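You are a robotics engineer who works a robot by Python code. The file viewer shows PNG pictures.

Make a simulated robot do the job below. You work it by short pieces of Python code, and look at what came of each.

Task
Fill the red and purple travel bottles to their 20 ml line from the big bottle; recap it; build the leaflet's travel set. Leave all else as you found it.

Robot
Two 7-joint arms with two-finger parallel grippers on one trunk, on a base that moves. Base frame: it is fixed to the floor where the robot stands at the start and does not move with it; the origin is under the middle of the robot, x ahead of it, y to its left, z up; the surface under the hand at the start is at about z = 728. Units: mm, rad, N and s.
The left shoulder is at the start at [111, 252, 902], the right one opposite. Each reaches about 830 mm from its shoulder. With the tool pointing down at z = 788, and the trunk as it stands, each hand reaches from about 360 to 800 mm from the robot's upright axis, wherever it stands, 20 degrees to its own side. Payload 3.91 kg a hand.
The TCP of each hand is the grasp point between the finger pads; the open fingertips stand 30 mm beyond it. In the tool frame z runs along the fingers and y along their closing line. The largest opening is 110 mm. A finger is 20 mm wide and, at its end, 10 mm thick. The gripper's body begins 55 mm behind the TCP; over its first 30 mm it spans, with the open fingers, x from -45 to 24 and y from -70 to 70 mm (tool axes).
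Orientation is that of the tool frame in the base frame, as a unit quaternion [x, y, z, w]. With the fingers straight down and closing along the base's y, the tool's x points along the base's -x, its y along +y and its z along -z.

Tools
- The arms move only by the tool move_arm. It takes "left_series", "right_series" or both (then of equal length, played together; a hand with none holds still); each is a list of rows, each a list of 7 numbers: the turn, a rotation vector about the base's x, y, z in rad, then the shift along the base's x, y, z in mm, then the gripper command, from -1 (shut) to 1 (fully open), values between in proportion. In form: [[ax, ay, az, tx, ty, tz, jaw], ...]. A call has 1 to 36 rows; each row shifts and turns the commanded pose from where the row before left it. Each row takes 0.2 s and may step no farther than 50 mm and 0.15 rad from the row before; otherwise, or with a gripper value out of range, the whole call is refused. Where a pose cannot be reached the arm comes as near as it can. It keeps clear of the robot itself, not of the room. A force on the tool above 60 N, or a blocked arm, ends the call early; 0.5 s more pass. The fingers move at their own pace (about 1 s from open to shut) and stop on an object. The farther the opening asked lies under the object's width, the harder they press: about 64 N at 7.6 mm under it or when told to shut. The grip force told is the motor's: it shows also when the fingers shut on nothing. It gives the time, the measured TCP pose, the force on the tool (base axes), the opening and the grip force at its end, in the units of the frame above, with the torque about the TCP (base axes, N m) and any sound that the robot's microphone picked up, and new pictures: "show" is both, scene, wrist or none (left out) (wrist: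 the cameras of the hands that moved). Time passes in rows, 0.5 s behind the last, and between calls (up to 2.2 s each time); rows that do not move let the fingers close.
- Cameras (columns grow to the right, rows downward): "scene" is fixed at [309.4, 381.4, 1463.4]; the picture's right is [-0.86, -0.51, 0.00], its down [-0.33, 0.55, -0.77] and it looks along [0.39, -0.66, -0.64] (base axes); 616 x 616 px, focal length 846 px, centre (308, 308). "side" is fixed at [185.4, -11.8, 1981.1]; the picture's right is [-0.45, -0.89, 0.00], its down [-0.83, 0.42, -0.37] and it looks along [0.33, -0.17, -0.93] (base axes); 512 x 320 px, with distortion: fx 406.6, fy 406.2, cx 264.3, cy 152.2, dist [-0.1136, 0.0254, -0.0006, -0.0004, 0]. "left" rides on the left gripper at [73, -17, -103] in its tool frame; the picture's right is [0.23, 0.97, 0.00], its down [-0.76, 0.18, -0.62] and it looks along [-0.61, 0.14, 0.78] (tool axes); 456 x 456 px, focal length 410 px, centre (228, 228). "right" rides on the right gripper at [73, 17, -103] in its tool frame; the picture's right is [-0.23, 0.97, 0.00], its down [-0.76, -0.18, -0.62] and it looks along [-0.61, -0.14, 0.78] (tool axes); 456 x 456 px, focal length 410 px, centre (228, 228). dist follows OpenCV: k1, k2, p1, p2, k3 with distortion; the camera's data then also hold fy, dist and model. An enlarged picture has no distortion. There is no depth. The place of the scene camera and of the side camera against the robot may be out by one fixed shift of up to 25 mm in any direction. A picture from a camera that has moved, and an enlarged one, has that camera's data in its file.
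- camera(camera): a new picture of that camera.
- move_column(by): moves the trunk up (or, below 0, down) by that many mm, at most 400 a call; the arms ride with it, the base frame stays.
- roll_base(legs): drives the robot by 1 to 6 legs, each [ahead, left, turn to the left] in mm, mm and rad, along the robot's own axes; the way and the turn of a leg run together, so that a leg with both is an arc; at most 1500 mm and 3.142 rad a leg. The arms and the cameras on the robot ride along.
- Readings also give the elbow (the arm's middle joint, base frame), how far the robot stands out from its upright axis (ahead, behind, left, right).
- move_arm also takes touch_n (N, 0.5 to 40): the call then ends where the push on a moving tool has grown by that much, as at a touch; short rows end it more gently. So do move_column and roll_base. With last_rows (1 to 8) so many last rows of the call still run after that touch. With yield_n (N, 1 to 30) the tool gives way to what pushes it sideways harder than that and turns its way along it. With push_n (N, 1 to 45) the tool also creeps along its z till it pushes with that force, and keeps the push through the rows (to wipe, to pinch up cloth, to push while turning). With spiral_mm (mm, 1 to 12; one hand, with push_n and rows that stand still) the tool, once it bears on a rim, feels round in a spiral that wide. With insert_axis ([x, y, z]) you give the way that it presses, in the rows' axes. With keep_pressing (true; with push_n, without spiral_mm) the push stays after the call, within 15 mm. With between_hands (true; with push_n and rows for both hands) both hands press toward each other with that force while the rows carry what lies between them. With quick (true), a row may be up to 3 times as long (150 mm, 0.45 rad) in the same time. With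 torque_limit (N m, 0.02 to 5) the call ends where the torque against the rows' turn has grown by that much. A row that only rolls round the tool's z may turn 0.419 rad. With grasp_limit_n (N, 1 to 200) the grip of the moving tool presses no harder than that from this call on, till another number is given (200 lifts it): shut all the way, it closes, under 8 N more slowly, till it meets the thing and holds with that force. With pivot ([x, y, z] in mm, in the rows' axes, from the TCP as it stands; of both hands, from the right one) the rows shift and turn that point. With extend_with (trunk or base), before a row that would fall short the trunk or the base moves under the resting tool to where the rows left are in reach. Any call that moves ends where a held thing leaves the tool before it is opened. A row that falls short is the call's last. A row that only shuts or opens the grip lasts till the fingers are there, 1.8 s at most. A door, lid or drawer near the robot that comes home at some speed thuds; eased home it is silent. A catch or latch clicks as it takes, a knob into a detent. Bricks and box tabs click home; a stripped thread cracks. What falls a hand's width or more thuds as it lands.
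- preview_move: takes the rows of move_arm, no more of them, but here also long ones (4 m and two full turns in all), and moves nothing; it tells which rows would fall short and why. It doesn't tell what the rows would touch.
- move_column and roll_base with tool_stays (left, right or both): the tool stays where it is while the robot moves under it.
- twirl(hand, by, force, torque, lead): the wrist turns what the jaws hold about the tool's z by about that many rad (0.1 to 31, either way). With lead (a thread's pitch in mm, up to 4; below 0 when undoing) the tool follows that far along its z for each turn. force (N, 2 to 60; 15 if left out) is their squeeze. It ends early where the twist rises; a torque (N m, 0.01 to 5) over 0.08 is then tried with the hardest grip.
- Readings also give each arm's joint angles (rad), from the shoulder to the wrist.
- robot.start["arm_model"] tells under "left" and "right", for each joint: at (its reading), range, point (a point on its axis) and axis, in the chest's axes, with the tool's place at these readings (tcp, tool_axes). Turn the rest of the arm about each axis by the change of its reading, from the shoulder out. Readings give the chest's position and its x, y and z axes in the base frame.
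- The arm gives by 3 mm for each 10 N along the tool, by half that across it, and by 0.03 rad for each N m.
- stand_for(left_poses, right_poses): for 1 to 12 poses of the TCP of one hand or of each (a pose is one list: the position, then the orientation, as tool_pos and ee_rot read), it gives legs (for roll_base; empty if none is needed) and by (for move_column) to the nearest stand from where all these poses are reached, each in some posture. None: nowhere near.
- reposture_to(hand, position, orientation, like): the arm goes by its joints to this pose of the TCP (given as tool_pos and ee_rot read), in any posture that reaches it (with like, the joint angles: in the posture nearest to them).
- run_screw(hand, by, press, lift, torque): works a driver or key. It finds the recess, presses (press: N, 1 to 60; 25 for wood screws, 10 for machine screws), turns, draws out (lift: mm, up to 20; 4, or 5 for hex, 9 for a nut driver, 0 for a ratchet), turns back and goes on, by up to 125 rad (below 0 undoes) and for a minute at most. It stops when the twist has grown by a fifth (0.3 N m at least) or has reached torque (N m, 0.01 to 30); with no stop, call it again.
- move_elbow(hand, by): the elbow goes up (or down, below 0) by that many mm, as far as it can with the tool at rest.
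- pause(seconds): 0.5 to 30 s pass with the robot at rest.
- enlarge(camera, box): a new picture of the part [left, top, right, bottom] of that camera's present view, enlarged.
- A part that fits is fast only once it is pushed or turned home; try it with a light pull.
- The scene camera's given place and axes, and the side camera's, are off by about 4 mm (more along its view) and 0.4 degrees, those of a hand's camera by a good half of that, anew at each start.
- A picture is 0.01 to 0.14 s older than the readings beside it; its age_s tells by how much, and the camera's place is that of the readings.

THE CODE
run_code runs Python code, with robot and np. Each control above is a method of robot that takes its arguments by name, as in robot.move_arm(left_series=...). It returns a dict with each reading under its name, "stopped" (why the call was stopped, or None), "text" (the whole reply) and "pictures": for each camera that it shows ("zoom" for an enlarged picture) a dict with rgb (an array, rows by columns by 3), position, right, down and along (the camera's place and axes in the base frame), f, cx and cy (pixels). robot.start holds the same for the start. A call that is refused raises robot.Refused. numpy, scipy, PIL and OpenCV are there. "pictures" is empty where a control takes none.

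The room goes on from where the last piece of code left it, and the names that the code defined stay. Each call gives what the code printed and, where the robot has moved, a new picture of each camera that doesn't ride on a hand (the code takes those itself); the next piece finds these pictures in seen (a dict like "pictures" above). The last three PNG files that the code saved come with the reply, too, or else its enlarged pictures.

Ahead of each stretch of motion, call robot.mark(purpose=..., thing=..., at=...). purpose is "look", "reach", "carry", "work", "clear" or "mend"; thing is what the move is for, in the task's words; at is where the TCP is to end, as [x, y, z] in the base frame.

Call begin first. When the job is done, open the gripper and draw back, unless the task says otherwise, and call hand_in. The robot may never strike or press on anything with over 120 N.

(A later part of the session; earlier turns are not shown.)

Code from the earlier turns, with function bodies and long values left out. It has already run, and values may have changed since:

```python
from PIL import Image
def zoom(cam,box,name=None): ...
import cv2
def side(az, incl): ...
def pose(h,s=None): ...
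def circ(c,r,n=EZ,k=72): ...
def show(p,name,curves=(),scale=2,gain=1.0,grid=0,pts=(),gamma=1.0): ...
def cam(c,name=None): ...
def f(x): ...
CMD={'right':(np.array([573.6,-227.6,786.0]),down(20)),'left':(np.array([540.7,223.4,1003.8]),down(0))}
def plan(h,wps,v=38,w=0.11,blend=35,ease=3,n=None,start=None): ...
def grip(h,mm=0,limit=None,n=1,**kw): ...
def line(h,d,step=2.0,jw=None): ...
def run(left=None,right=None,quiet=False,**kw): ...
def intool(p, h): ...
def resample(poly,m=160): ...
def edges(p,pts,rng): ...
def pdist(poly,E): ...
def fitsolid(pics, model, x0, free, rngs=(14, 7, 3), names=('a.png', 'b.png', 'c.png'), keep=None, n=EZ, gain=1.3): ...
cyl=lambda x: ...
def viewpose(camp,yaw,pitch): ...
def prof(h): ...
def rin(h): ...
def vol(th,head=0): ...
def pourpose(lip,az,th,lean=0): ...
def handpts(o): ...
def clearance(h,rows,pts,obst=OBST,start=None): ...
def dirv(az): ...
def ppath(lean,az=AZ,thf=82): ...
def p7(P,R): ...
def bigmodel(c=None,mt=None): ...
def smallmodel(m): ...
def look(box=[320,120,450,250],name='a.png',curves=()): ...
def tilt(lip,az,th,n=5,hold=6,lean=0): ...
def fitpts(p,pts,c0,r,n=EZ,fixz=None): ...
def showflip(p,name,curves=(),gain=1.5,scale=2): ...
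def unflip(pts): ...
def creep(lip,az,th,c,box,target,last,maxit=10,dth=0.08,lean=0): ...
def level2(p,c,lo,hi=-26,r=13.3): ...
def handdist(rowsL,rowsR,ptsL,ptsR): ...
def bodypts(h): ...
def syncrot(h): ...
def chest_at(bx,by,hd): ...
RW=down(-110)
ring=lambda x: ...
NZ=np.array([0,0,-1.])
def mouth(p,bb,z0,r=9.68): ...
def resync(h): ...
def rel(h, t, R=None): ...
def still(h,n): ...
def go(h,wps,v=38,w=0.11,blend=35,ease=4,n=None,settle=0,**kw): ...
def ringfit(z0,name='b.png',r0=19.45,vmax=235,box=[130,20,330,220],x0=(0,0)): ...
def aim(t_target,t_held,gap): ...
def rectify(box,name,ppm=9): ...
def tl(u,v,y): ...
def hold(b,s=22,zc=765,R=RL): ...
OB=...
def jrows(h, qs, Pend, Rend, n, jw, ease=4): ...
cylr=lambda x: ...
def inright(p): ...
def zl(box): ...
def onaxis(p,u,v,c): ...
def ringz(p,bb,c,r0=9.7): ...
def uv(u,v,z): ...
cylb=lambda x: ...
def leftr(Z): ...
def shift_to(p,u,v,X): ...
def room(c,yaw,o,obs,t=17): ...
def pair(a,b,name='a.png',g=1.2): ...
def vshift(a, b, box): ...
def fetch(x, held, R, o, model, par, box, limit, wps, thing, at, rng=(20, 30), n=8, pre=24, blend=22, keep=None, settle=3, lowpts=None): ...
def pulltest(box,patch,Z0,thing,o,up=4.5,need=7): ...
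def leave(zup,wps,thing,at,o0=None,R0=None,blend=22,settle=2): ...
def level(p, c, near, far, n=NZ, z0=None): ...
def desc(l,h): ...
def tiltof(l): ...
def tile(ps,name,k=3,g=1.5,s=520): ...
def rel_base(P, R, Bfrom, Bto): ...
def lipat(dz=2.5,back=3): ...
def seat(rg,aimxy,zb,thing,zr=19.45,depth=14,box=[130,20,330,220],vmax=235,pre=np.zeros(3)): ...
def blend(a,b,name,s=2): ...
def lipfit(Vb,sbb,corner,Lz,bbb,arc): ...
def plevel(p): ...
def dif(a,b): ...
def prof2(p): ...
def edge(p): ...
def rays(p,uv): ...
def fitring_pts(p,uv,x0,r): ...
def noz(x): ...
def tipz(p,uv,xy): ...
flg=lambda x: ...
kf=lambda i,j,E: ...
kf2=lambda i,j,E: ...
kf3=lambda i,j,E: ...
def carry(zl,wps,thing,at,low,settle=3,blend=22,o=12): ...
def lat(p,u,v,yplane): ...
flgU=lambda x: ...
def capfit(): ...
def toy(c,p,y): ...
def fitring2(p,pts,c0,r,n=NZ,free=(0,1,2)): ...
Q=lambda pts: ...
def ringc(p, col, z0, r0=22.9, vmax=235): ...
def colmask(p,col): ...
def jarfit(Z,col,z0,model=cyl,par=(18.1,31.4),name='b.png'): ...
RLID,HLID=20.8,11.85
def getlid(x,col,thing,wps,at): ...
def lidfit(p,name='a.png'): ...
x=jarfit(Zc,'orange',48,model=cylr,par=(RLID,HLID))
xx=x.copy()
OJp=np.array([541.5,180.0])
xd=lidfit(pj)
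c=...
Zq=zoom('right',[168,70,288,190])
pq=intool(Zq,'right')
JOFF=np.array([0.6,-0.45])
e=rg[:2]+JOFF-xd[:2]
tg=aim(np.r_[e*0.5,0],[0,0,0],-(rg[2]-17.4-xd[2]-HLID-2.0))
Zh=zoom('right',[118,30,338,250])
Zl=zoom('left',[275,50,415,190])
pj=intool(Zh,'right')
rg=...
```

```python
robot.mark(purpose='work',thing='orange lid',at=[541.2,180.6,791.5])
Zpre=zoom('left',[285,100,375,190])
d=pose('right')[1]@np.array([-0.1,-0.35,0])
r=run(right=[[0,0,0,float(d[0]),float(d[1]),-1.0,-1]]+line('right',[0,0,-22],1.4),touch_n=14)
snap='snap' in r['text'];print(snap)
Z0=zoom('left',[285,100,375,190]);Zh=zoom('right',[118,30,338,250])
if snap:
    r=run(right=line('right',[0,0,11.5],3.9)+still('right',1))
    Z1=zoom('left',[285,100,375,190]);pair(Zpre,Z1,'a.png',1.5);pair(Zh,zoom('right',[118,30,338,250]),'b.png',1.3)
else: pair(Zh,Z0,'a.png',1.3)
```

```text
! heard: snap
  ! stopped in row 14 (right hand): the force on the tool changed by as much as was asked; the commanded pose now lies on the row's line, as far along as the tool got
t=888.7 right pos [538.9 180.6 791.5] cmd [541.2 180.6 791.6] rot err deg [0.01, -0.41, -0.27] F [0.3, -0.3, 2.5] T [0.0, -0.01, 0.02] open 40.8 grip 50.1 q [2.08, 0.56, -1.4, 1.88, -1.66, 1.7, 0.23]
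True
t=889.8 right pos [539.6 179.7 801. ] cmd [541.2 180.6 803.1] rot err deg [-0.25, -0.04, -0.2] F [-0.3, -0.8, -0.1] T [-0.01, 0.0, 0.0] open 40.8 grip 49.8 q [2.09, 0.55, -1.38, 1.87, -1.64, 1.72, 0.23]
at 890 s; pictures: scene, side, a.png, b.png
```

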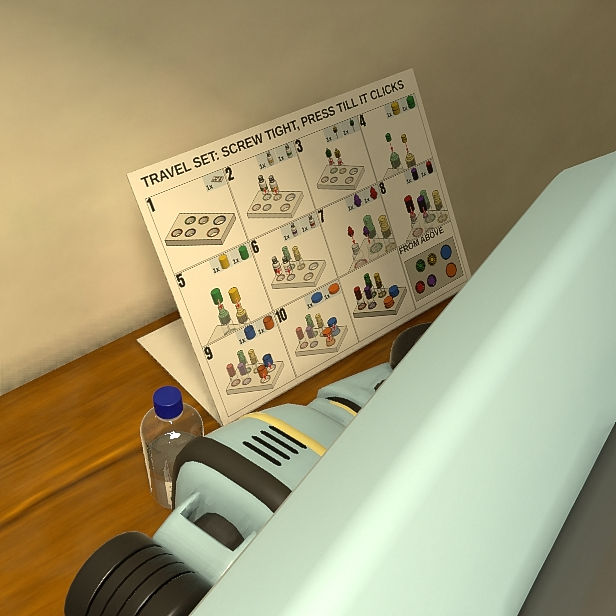

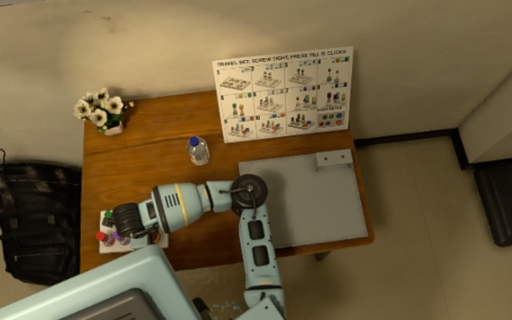

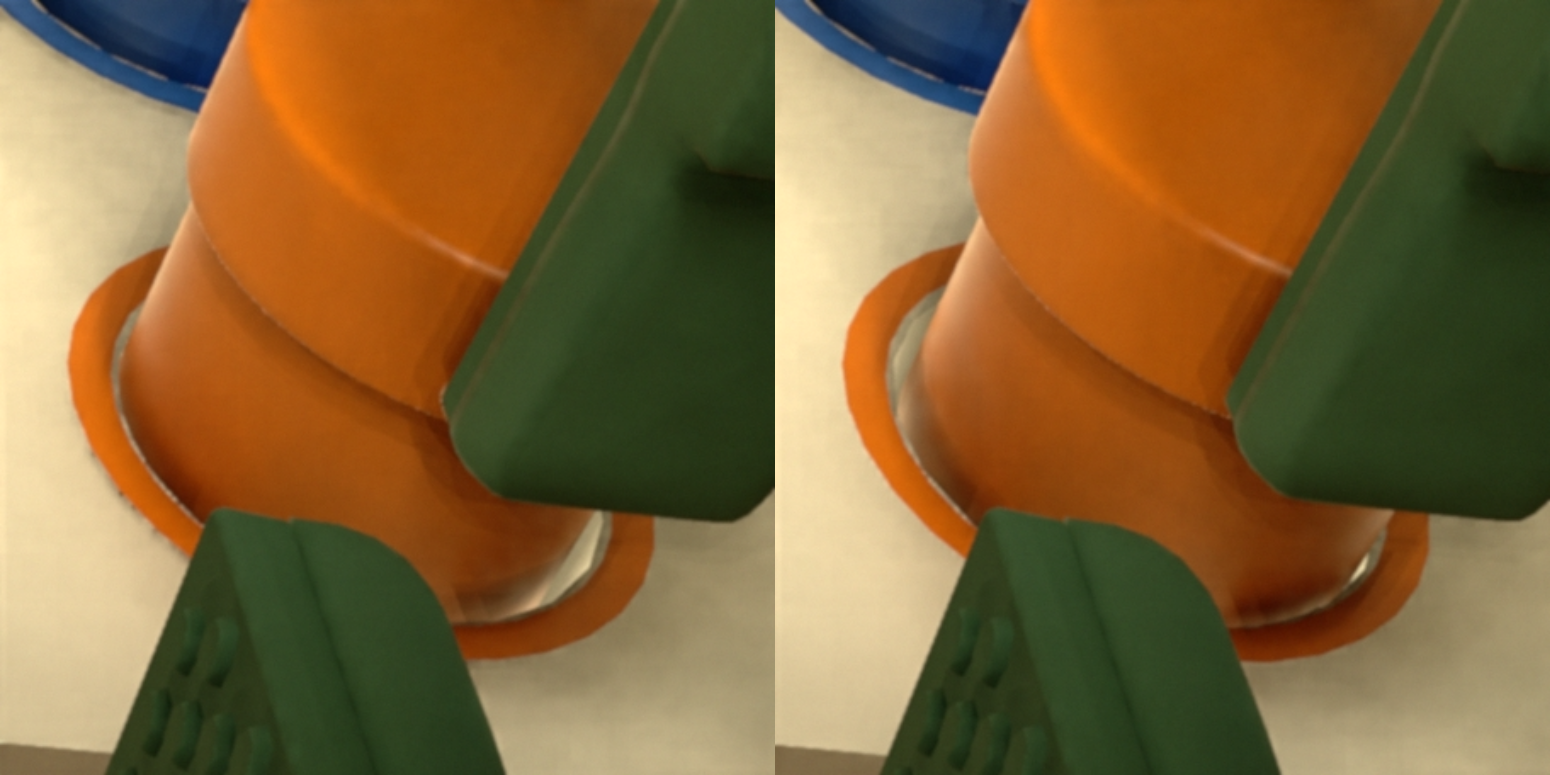

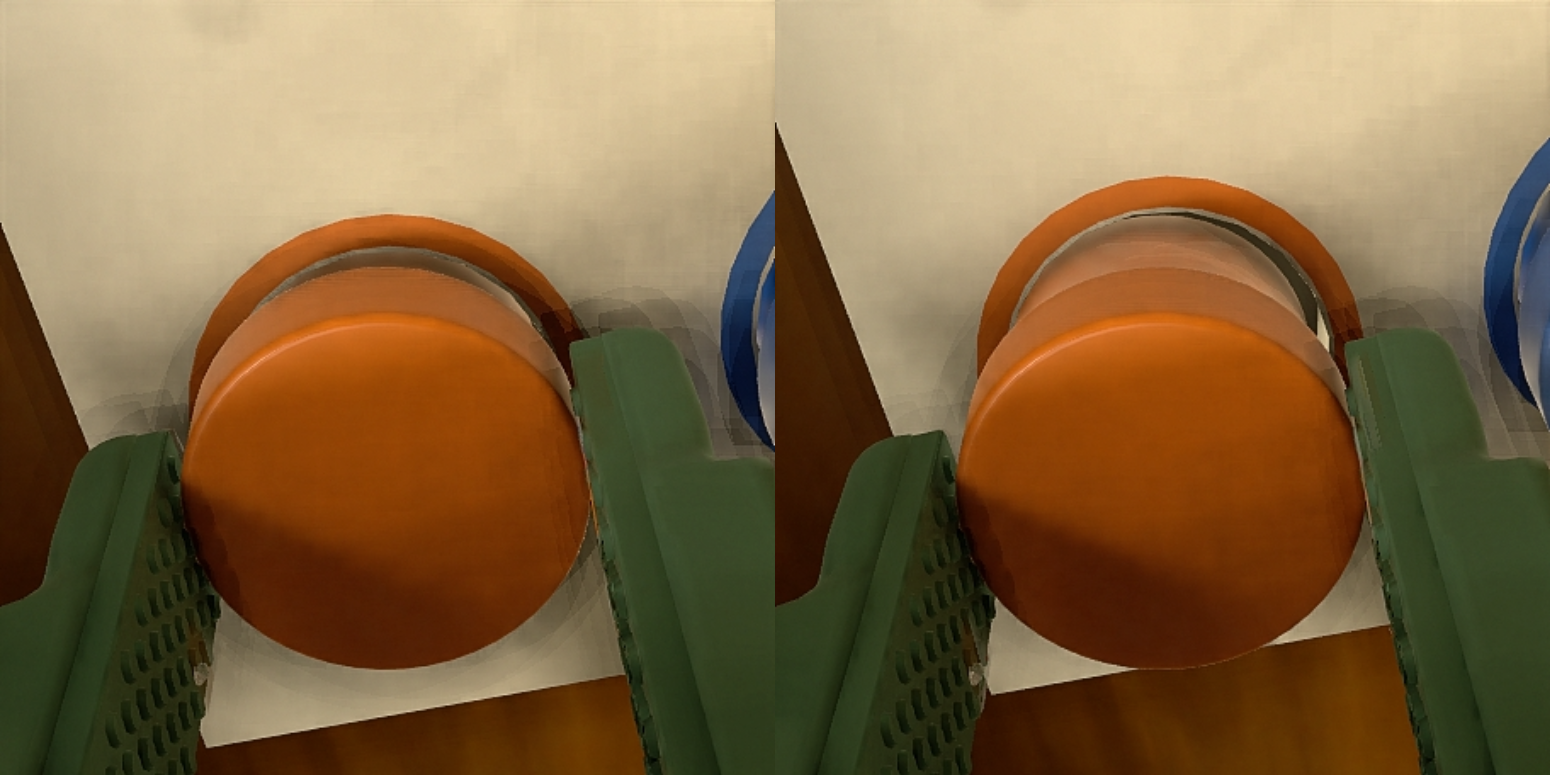

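```python
d=pose('right')[1]@np.array([0.3,0.6,0])
r=run(right=[[0,0,0,float(d[0]),float(d[1]),-1.5,-1]]+line('right',[0,0,-15.5],2.1),touch_n=5)
Z2=zoom('left',[285,100,375,190]);pair(Z0,Z2,'a.png',1.5)
```

```text
! stopped in row 9 (right hand): the force on the tool changed by as much as was asked; the commanded pose now lies on the row's line, as far along as the tool got
t=892.1 right pos [540.5 180.3 792.4] cmd [541.8 180.7 792.4] rot err deg [-0.25, -0.04, -0.2] F [-0.2, -0.1, 0.9] T [0.0, 0.02, -0.02] open 40.8 grip 50.6 q [2.07, 0.55, -1.39, 1.87, -1.66, 1.71, 0.22]
at 892 s; pictures: scene, side, a.png
```

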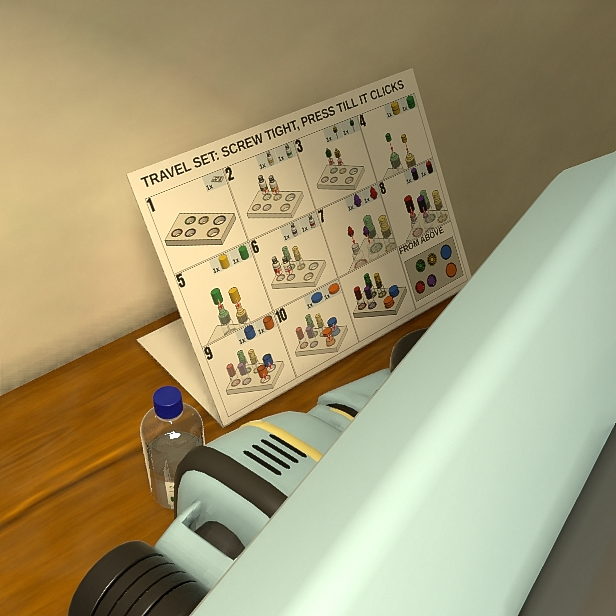

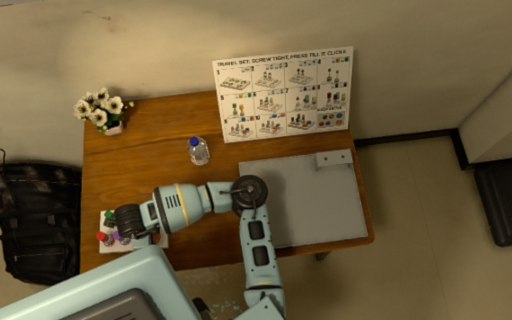

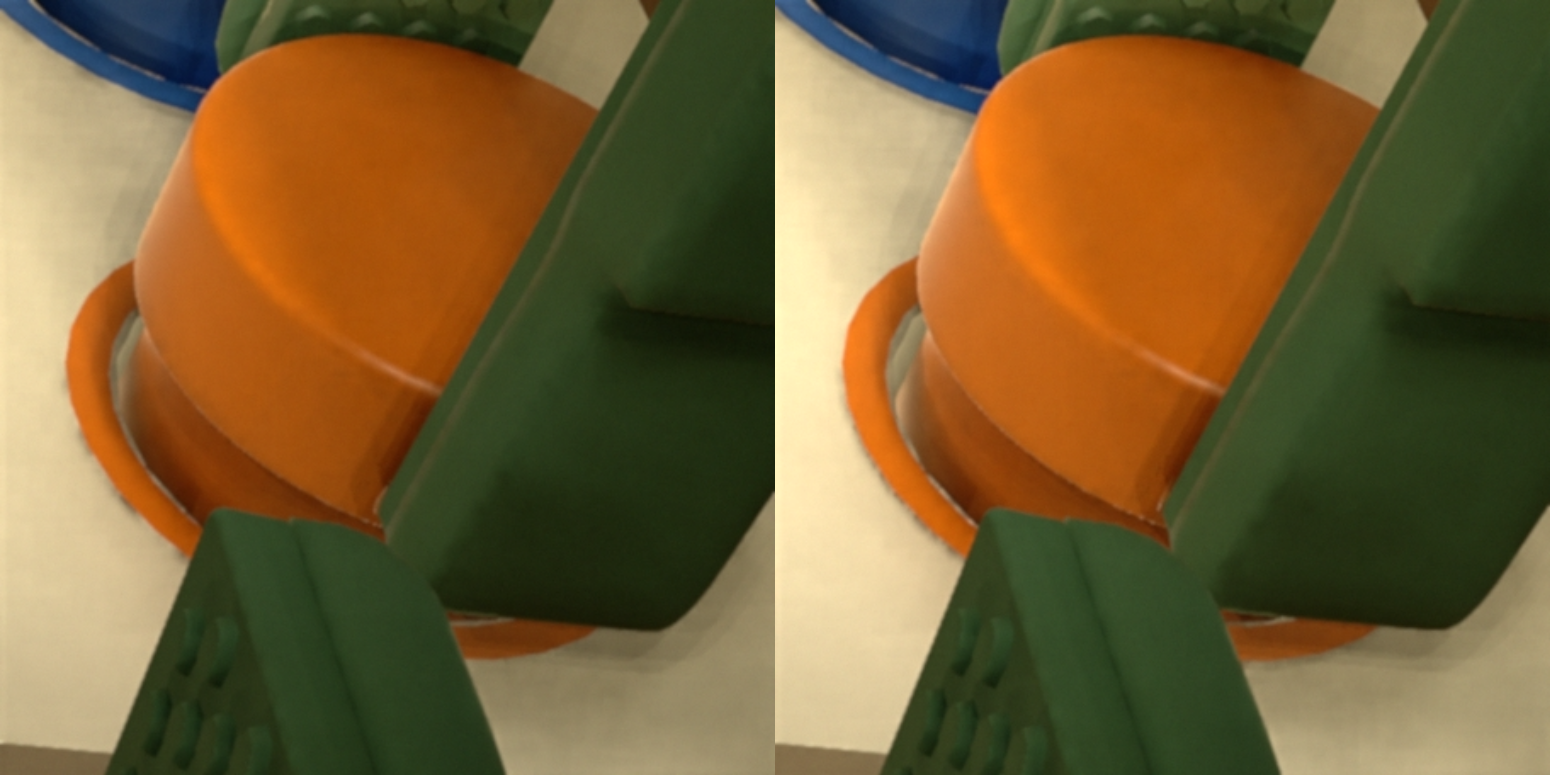

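```python
robot.mark(purpose='clear',thing='travel set',at=[470,-20,900])
grip('right',47,quiet=True)
P0_=CMD['right'][0]
rr=plan('right',[([P0_[0],P0_[1],835],RW,47),([505,90,885],RW,80),([470,-20,900],RW,100)],v=36,blend=20,ease=4)
PL0=CMD['left'][0]
rl=plan('left',[([432,326,868],side(-32,12),100)],n=len(rr),ease=4)
n=max(len(rr),len(rl))+2
rr+=[[0]*6+[rr[-1][6]]]*(n-len(rr));rl+=[[0]*6+[rl[-1][6]]]*(n-len(rl))
print([round(55*(1+r_[6])) for r_ in rr],[round(55*(1+r_[6])) for r_ in rl])
clearance('right',rr,handpts(47),{k:OB[k] for k in('g','y','r','p','b1','b2','bj')})
pv=robot.preview_move(left_series=rl,right_series=rr)['text'];print(pv)
if pv.startswith('every'):
    r=run(left=rl,right=rr)
    show(cam('left'),'a.png',scale=2,gain=1.1)
    show(zoom('side',[85,190,185,270]),'b.png',scale=2,gain=1.2)
    show(zoom('scene',[335,225,475,335]),'c.png',scale=2,gain=1.3)
```

```text
[47, 47, 48, 54, 64, 75, 83, 88, 94, 97, 99, 100, 100, 100] [51, 53, 57, 62, 69, 75, 81, 88, 93, 97, 99, 100, 100, 100]
{'g': (75.6, 0), 'y': (30.4, 0), 'r': (102.3, 0), 'p': (57.0, 0), 'b1': (97.0, 9), 'b2': (94.0, 0), 'bj': (6.3, 0)} zmin 766.6
left hand would fall short: row 5, 6, 7, 8, 9, 10, 11 (row 5: joint 4 at its end (1 is at the shoulder); short by 9.0 mm and 0.0 rad; the last pose is in reach with the trunk moved by 100.0 mm; with extend_with the robot looks for a place from which the rows are in reach)
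at 893 s; pictures: scene, side
```

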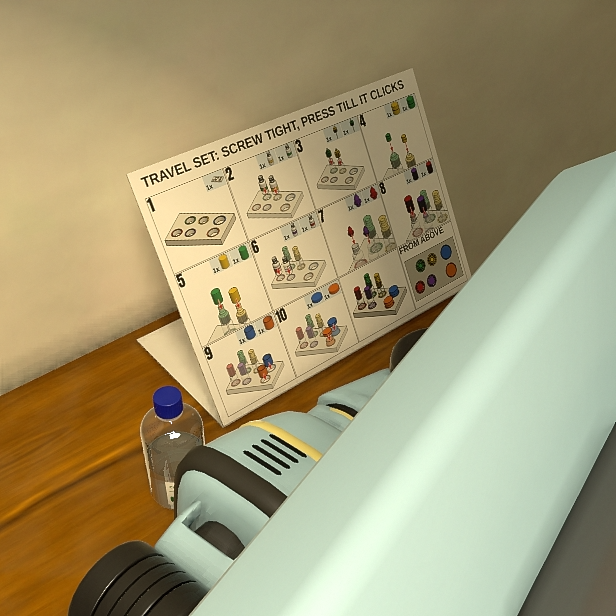

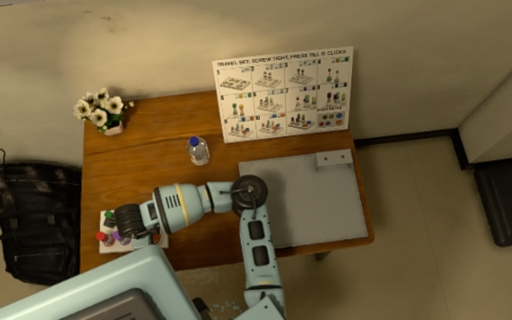

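```python
for P_,R_ in(([462,372,872],side(-46,14)),([475,372,878],side(-48,14)),([485,380,880],side(-52,14))):
    rl=plan('left',[(P_,R_,100)],n=len(rr)-2,ease=4);rl+=[[0]*6+[rl[-1][6]]]*(len(rr)-len(rl))
    pv=robot.preview_move(left_series=rl,right_series=rr)['text'];print(P_,pv[:120])
    if pv.startswith('every'): break
clearance('left',rl,handpts(100),{k:OB[k] for k in('g','y','r','p')})
if pv.startswith('every'):
    r=run(left=rl,right=rr)
    show(cam('left'),'a.png',scale=2,gain=1.1)
    show(zoom('side',[85,190,185,270]),'b.png',scale=2,gain=1.2)
    show(zoom('scene',[335,225,475,335]),'c.png',scale=2,gain=1.3)
```

```text
[462, 372, 872] left hand would fall short: row 6, 8 (row 6: joint 4 at its end (1 is at the shoulder); short by 8.0 mm and 0.017 rad; a
[475, 372, 878] every row is in reach
{'g': (121.8, 0), 'y': (135.5, 0), 'r': (60.6, 0), 'p': (72.6, 0)} zmin 775.8
  ! left_mean force: [-0.12, -0.12, -0.28]
  ! right_mean force: [-0.03, -0.23, 0.04]
t=895.6 left pos [474.7 370.3 878.9] cmd [475. 372. 878.] rot err deg [0.01, 0.09, -0.89] F [-0.6, -0.3, 0.5] T [-0.02, -0.02, 0.02] open 99.4 grip 0.1 q [2.28, 1.06, -1.87, 2.46, 0.05, -0.41, -1.7]
t=895.6 right pos [468.3 -21.9 898.8] cmd [470. -20. 900.] rot err deg [0.03, 0.16, -0.2] F [0.1, -0.9, 0.0] T [-0.01, -0.03, 0.0] open 100.0 grip 0.1 q [2.23, 1.2, -1.21, 2.25, -1.32, 1.86, 0.01]
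at 896 s; pictures: scene, side, a.png, b.png, c.png
```

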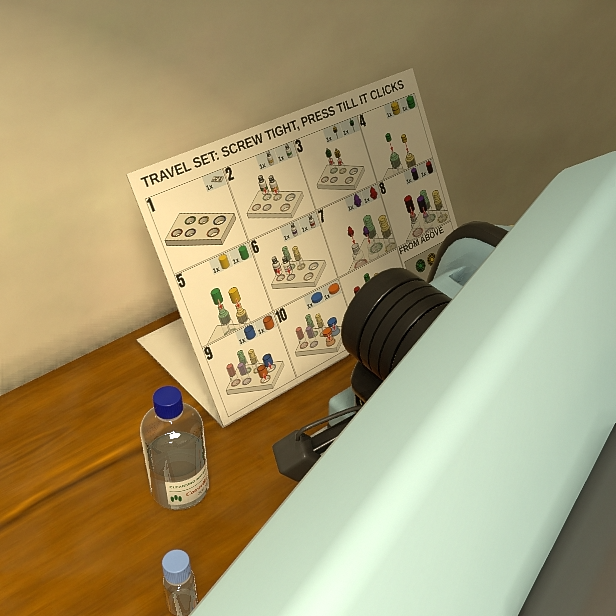

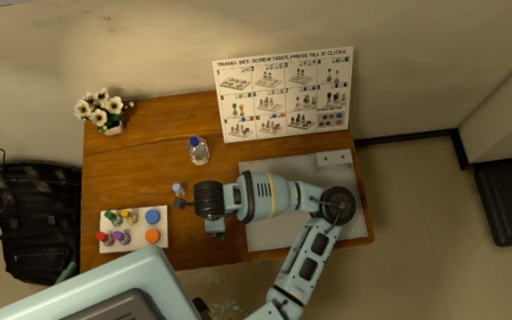

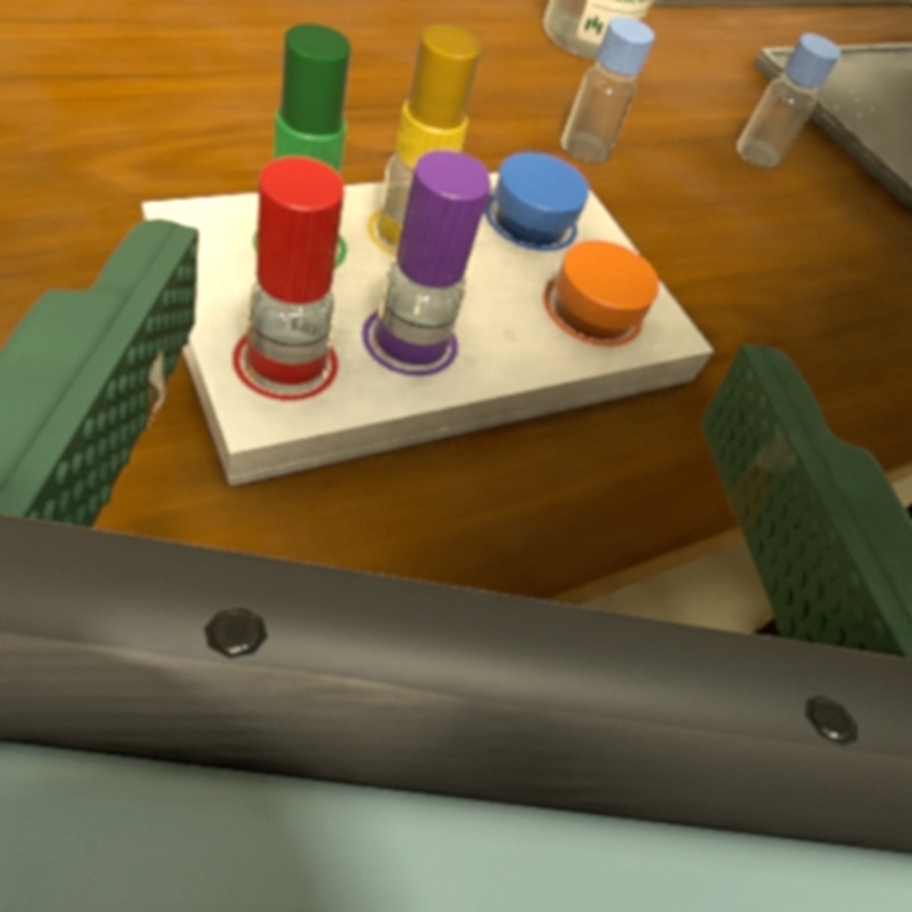

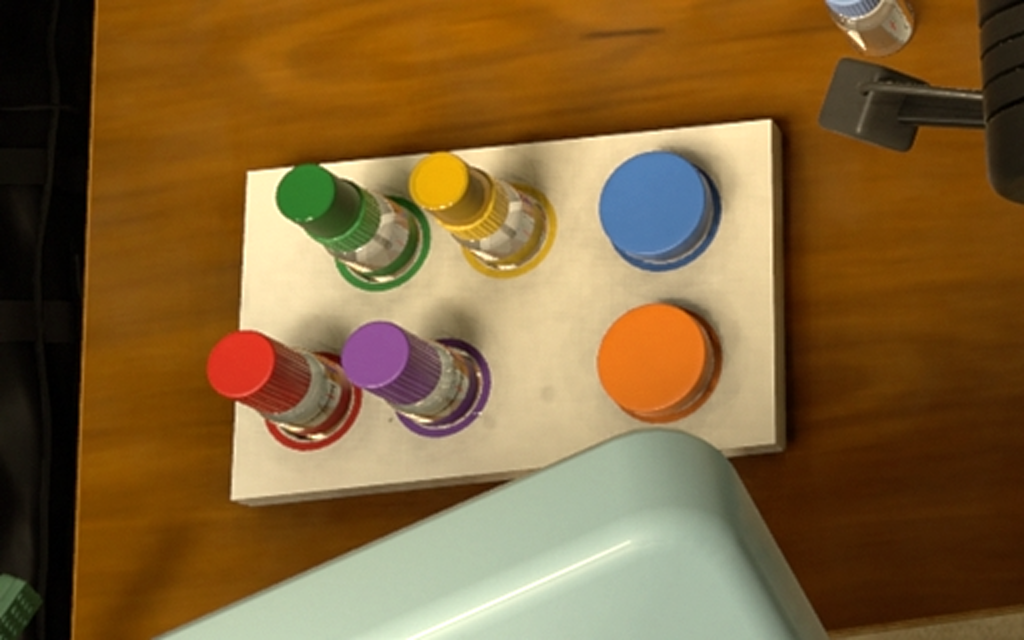

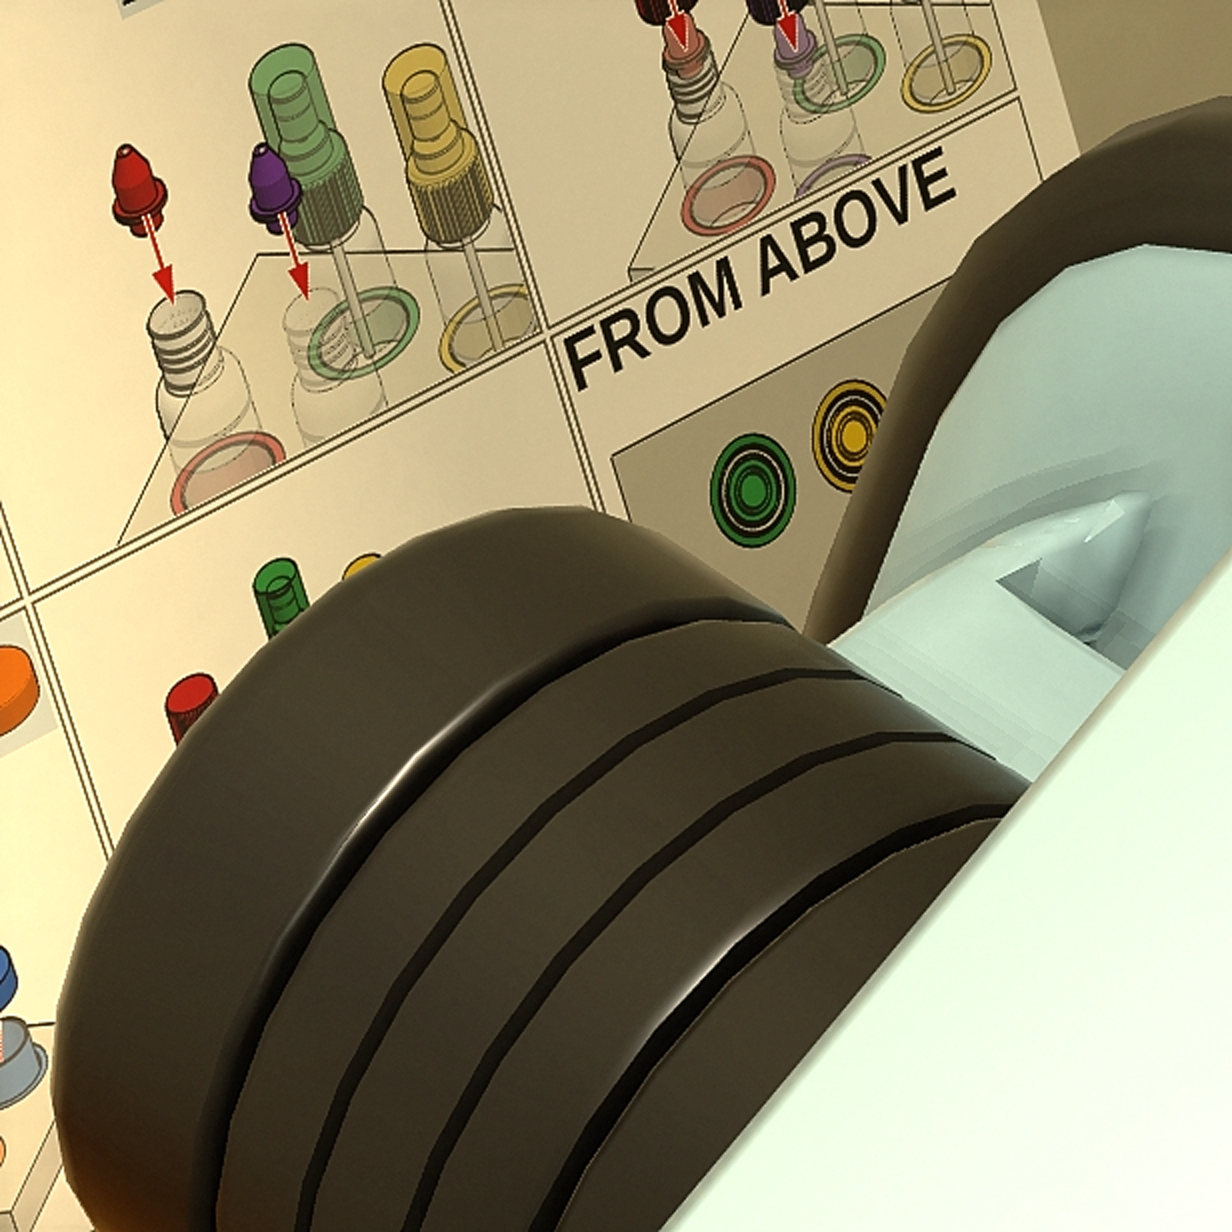

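```python
pair(zoom('left',[108,130,184,206]),zoom('left',[170,122,246,198]),'a.png',1.2)
s0=robot.start['pictures']['side']['rgb'];s1=cam('side')['rgb']
c=lambda im:cv2.resize(np.clip(im[30:320,40:400]*1.25,0,255).astype(np.uint8),None,fx=2.2,fy=2.2,interpolation=cv2.INTER_CUBIC)
Image.fromarray(np.hstack([c(s0),c(s1)])).save('b.png')
z=zoom('side',[185,270,265,320]);show(z,'c.png',scale=2,gain=1.4)
```

```text
at 896 s; pictures: a.png, b.png, c.png
```

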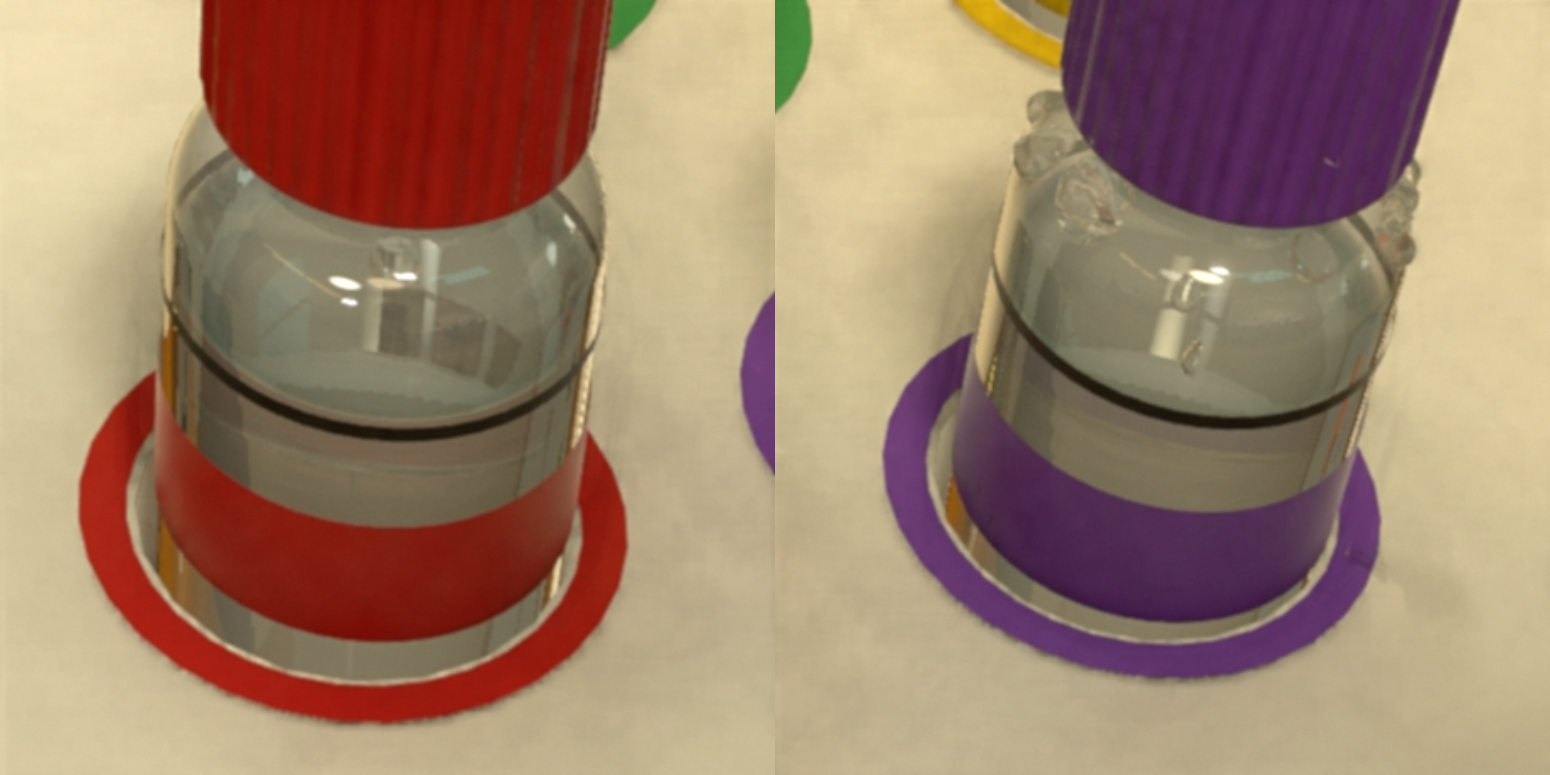

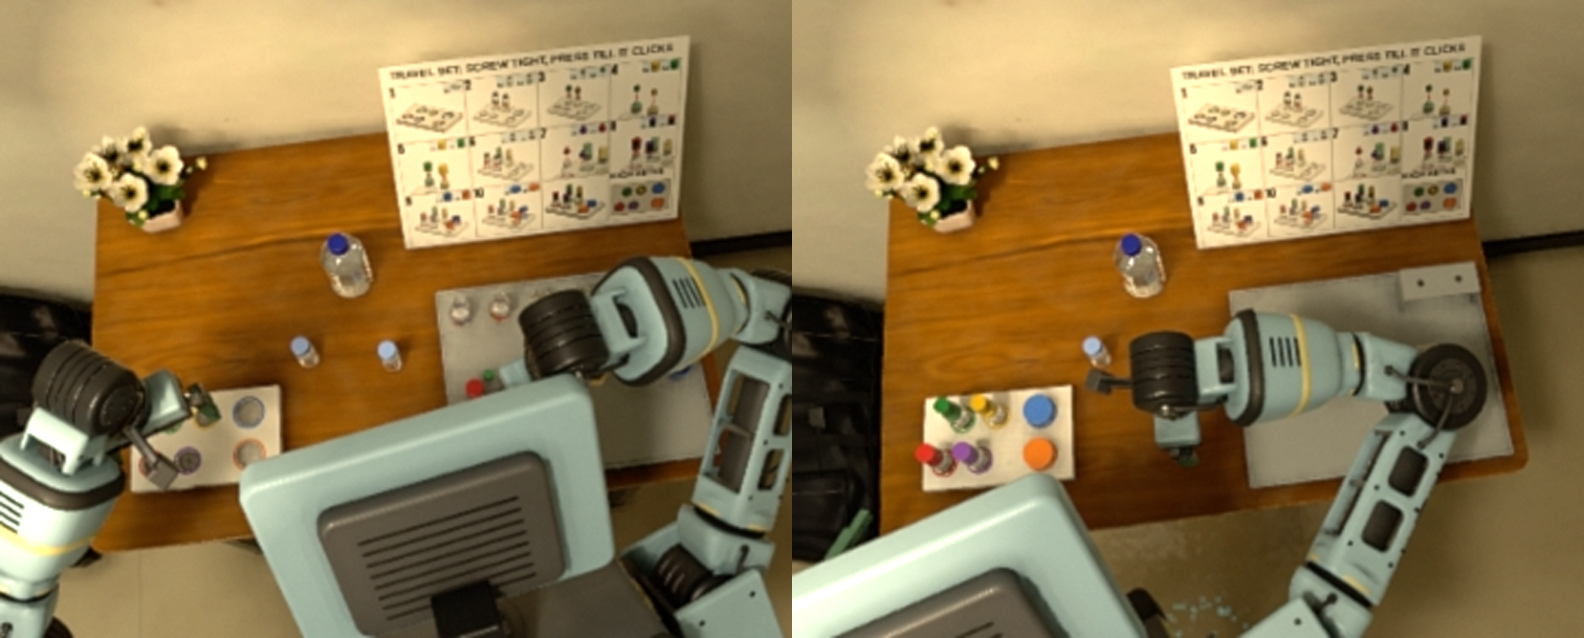

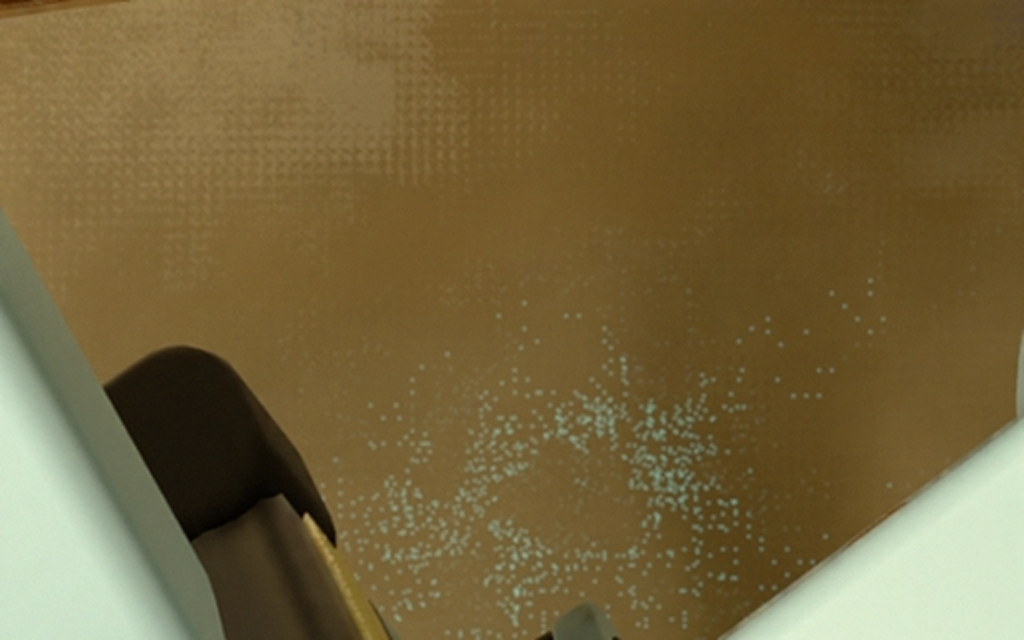

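Request:
hand_in()

```text
Handed in.
```

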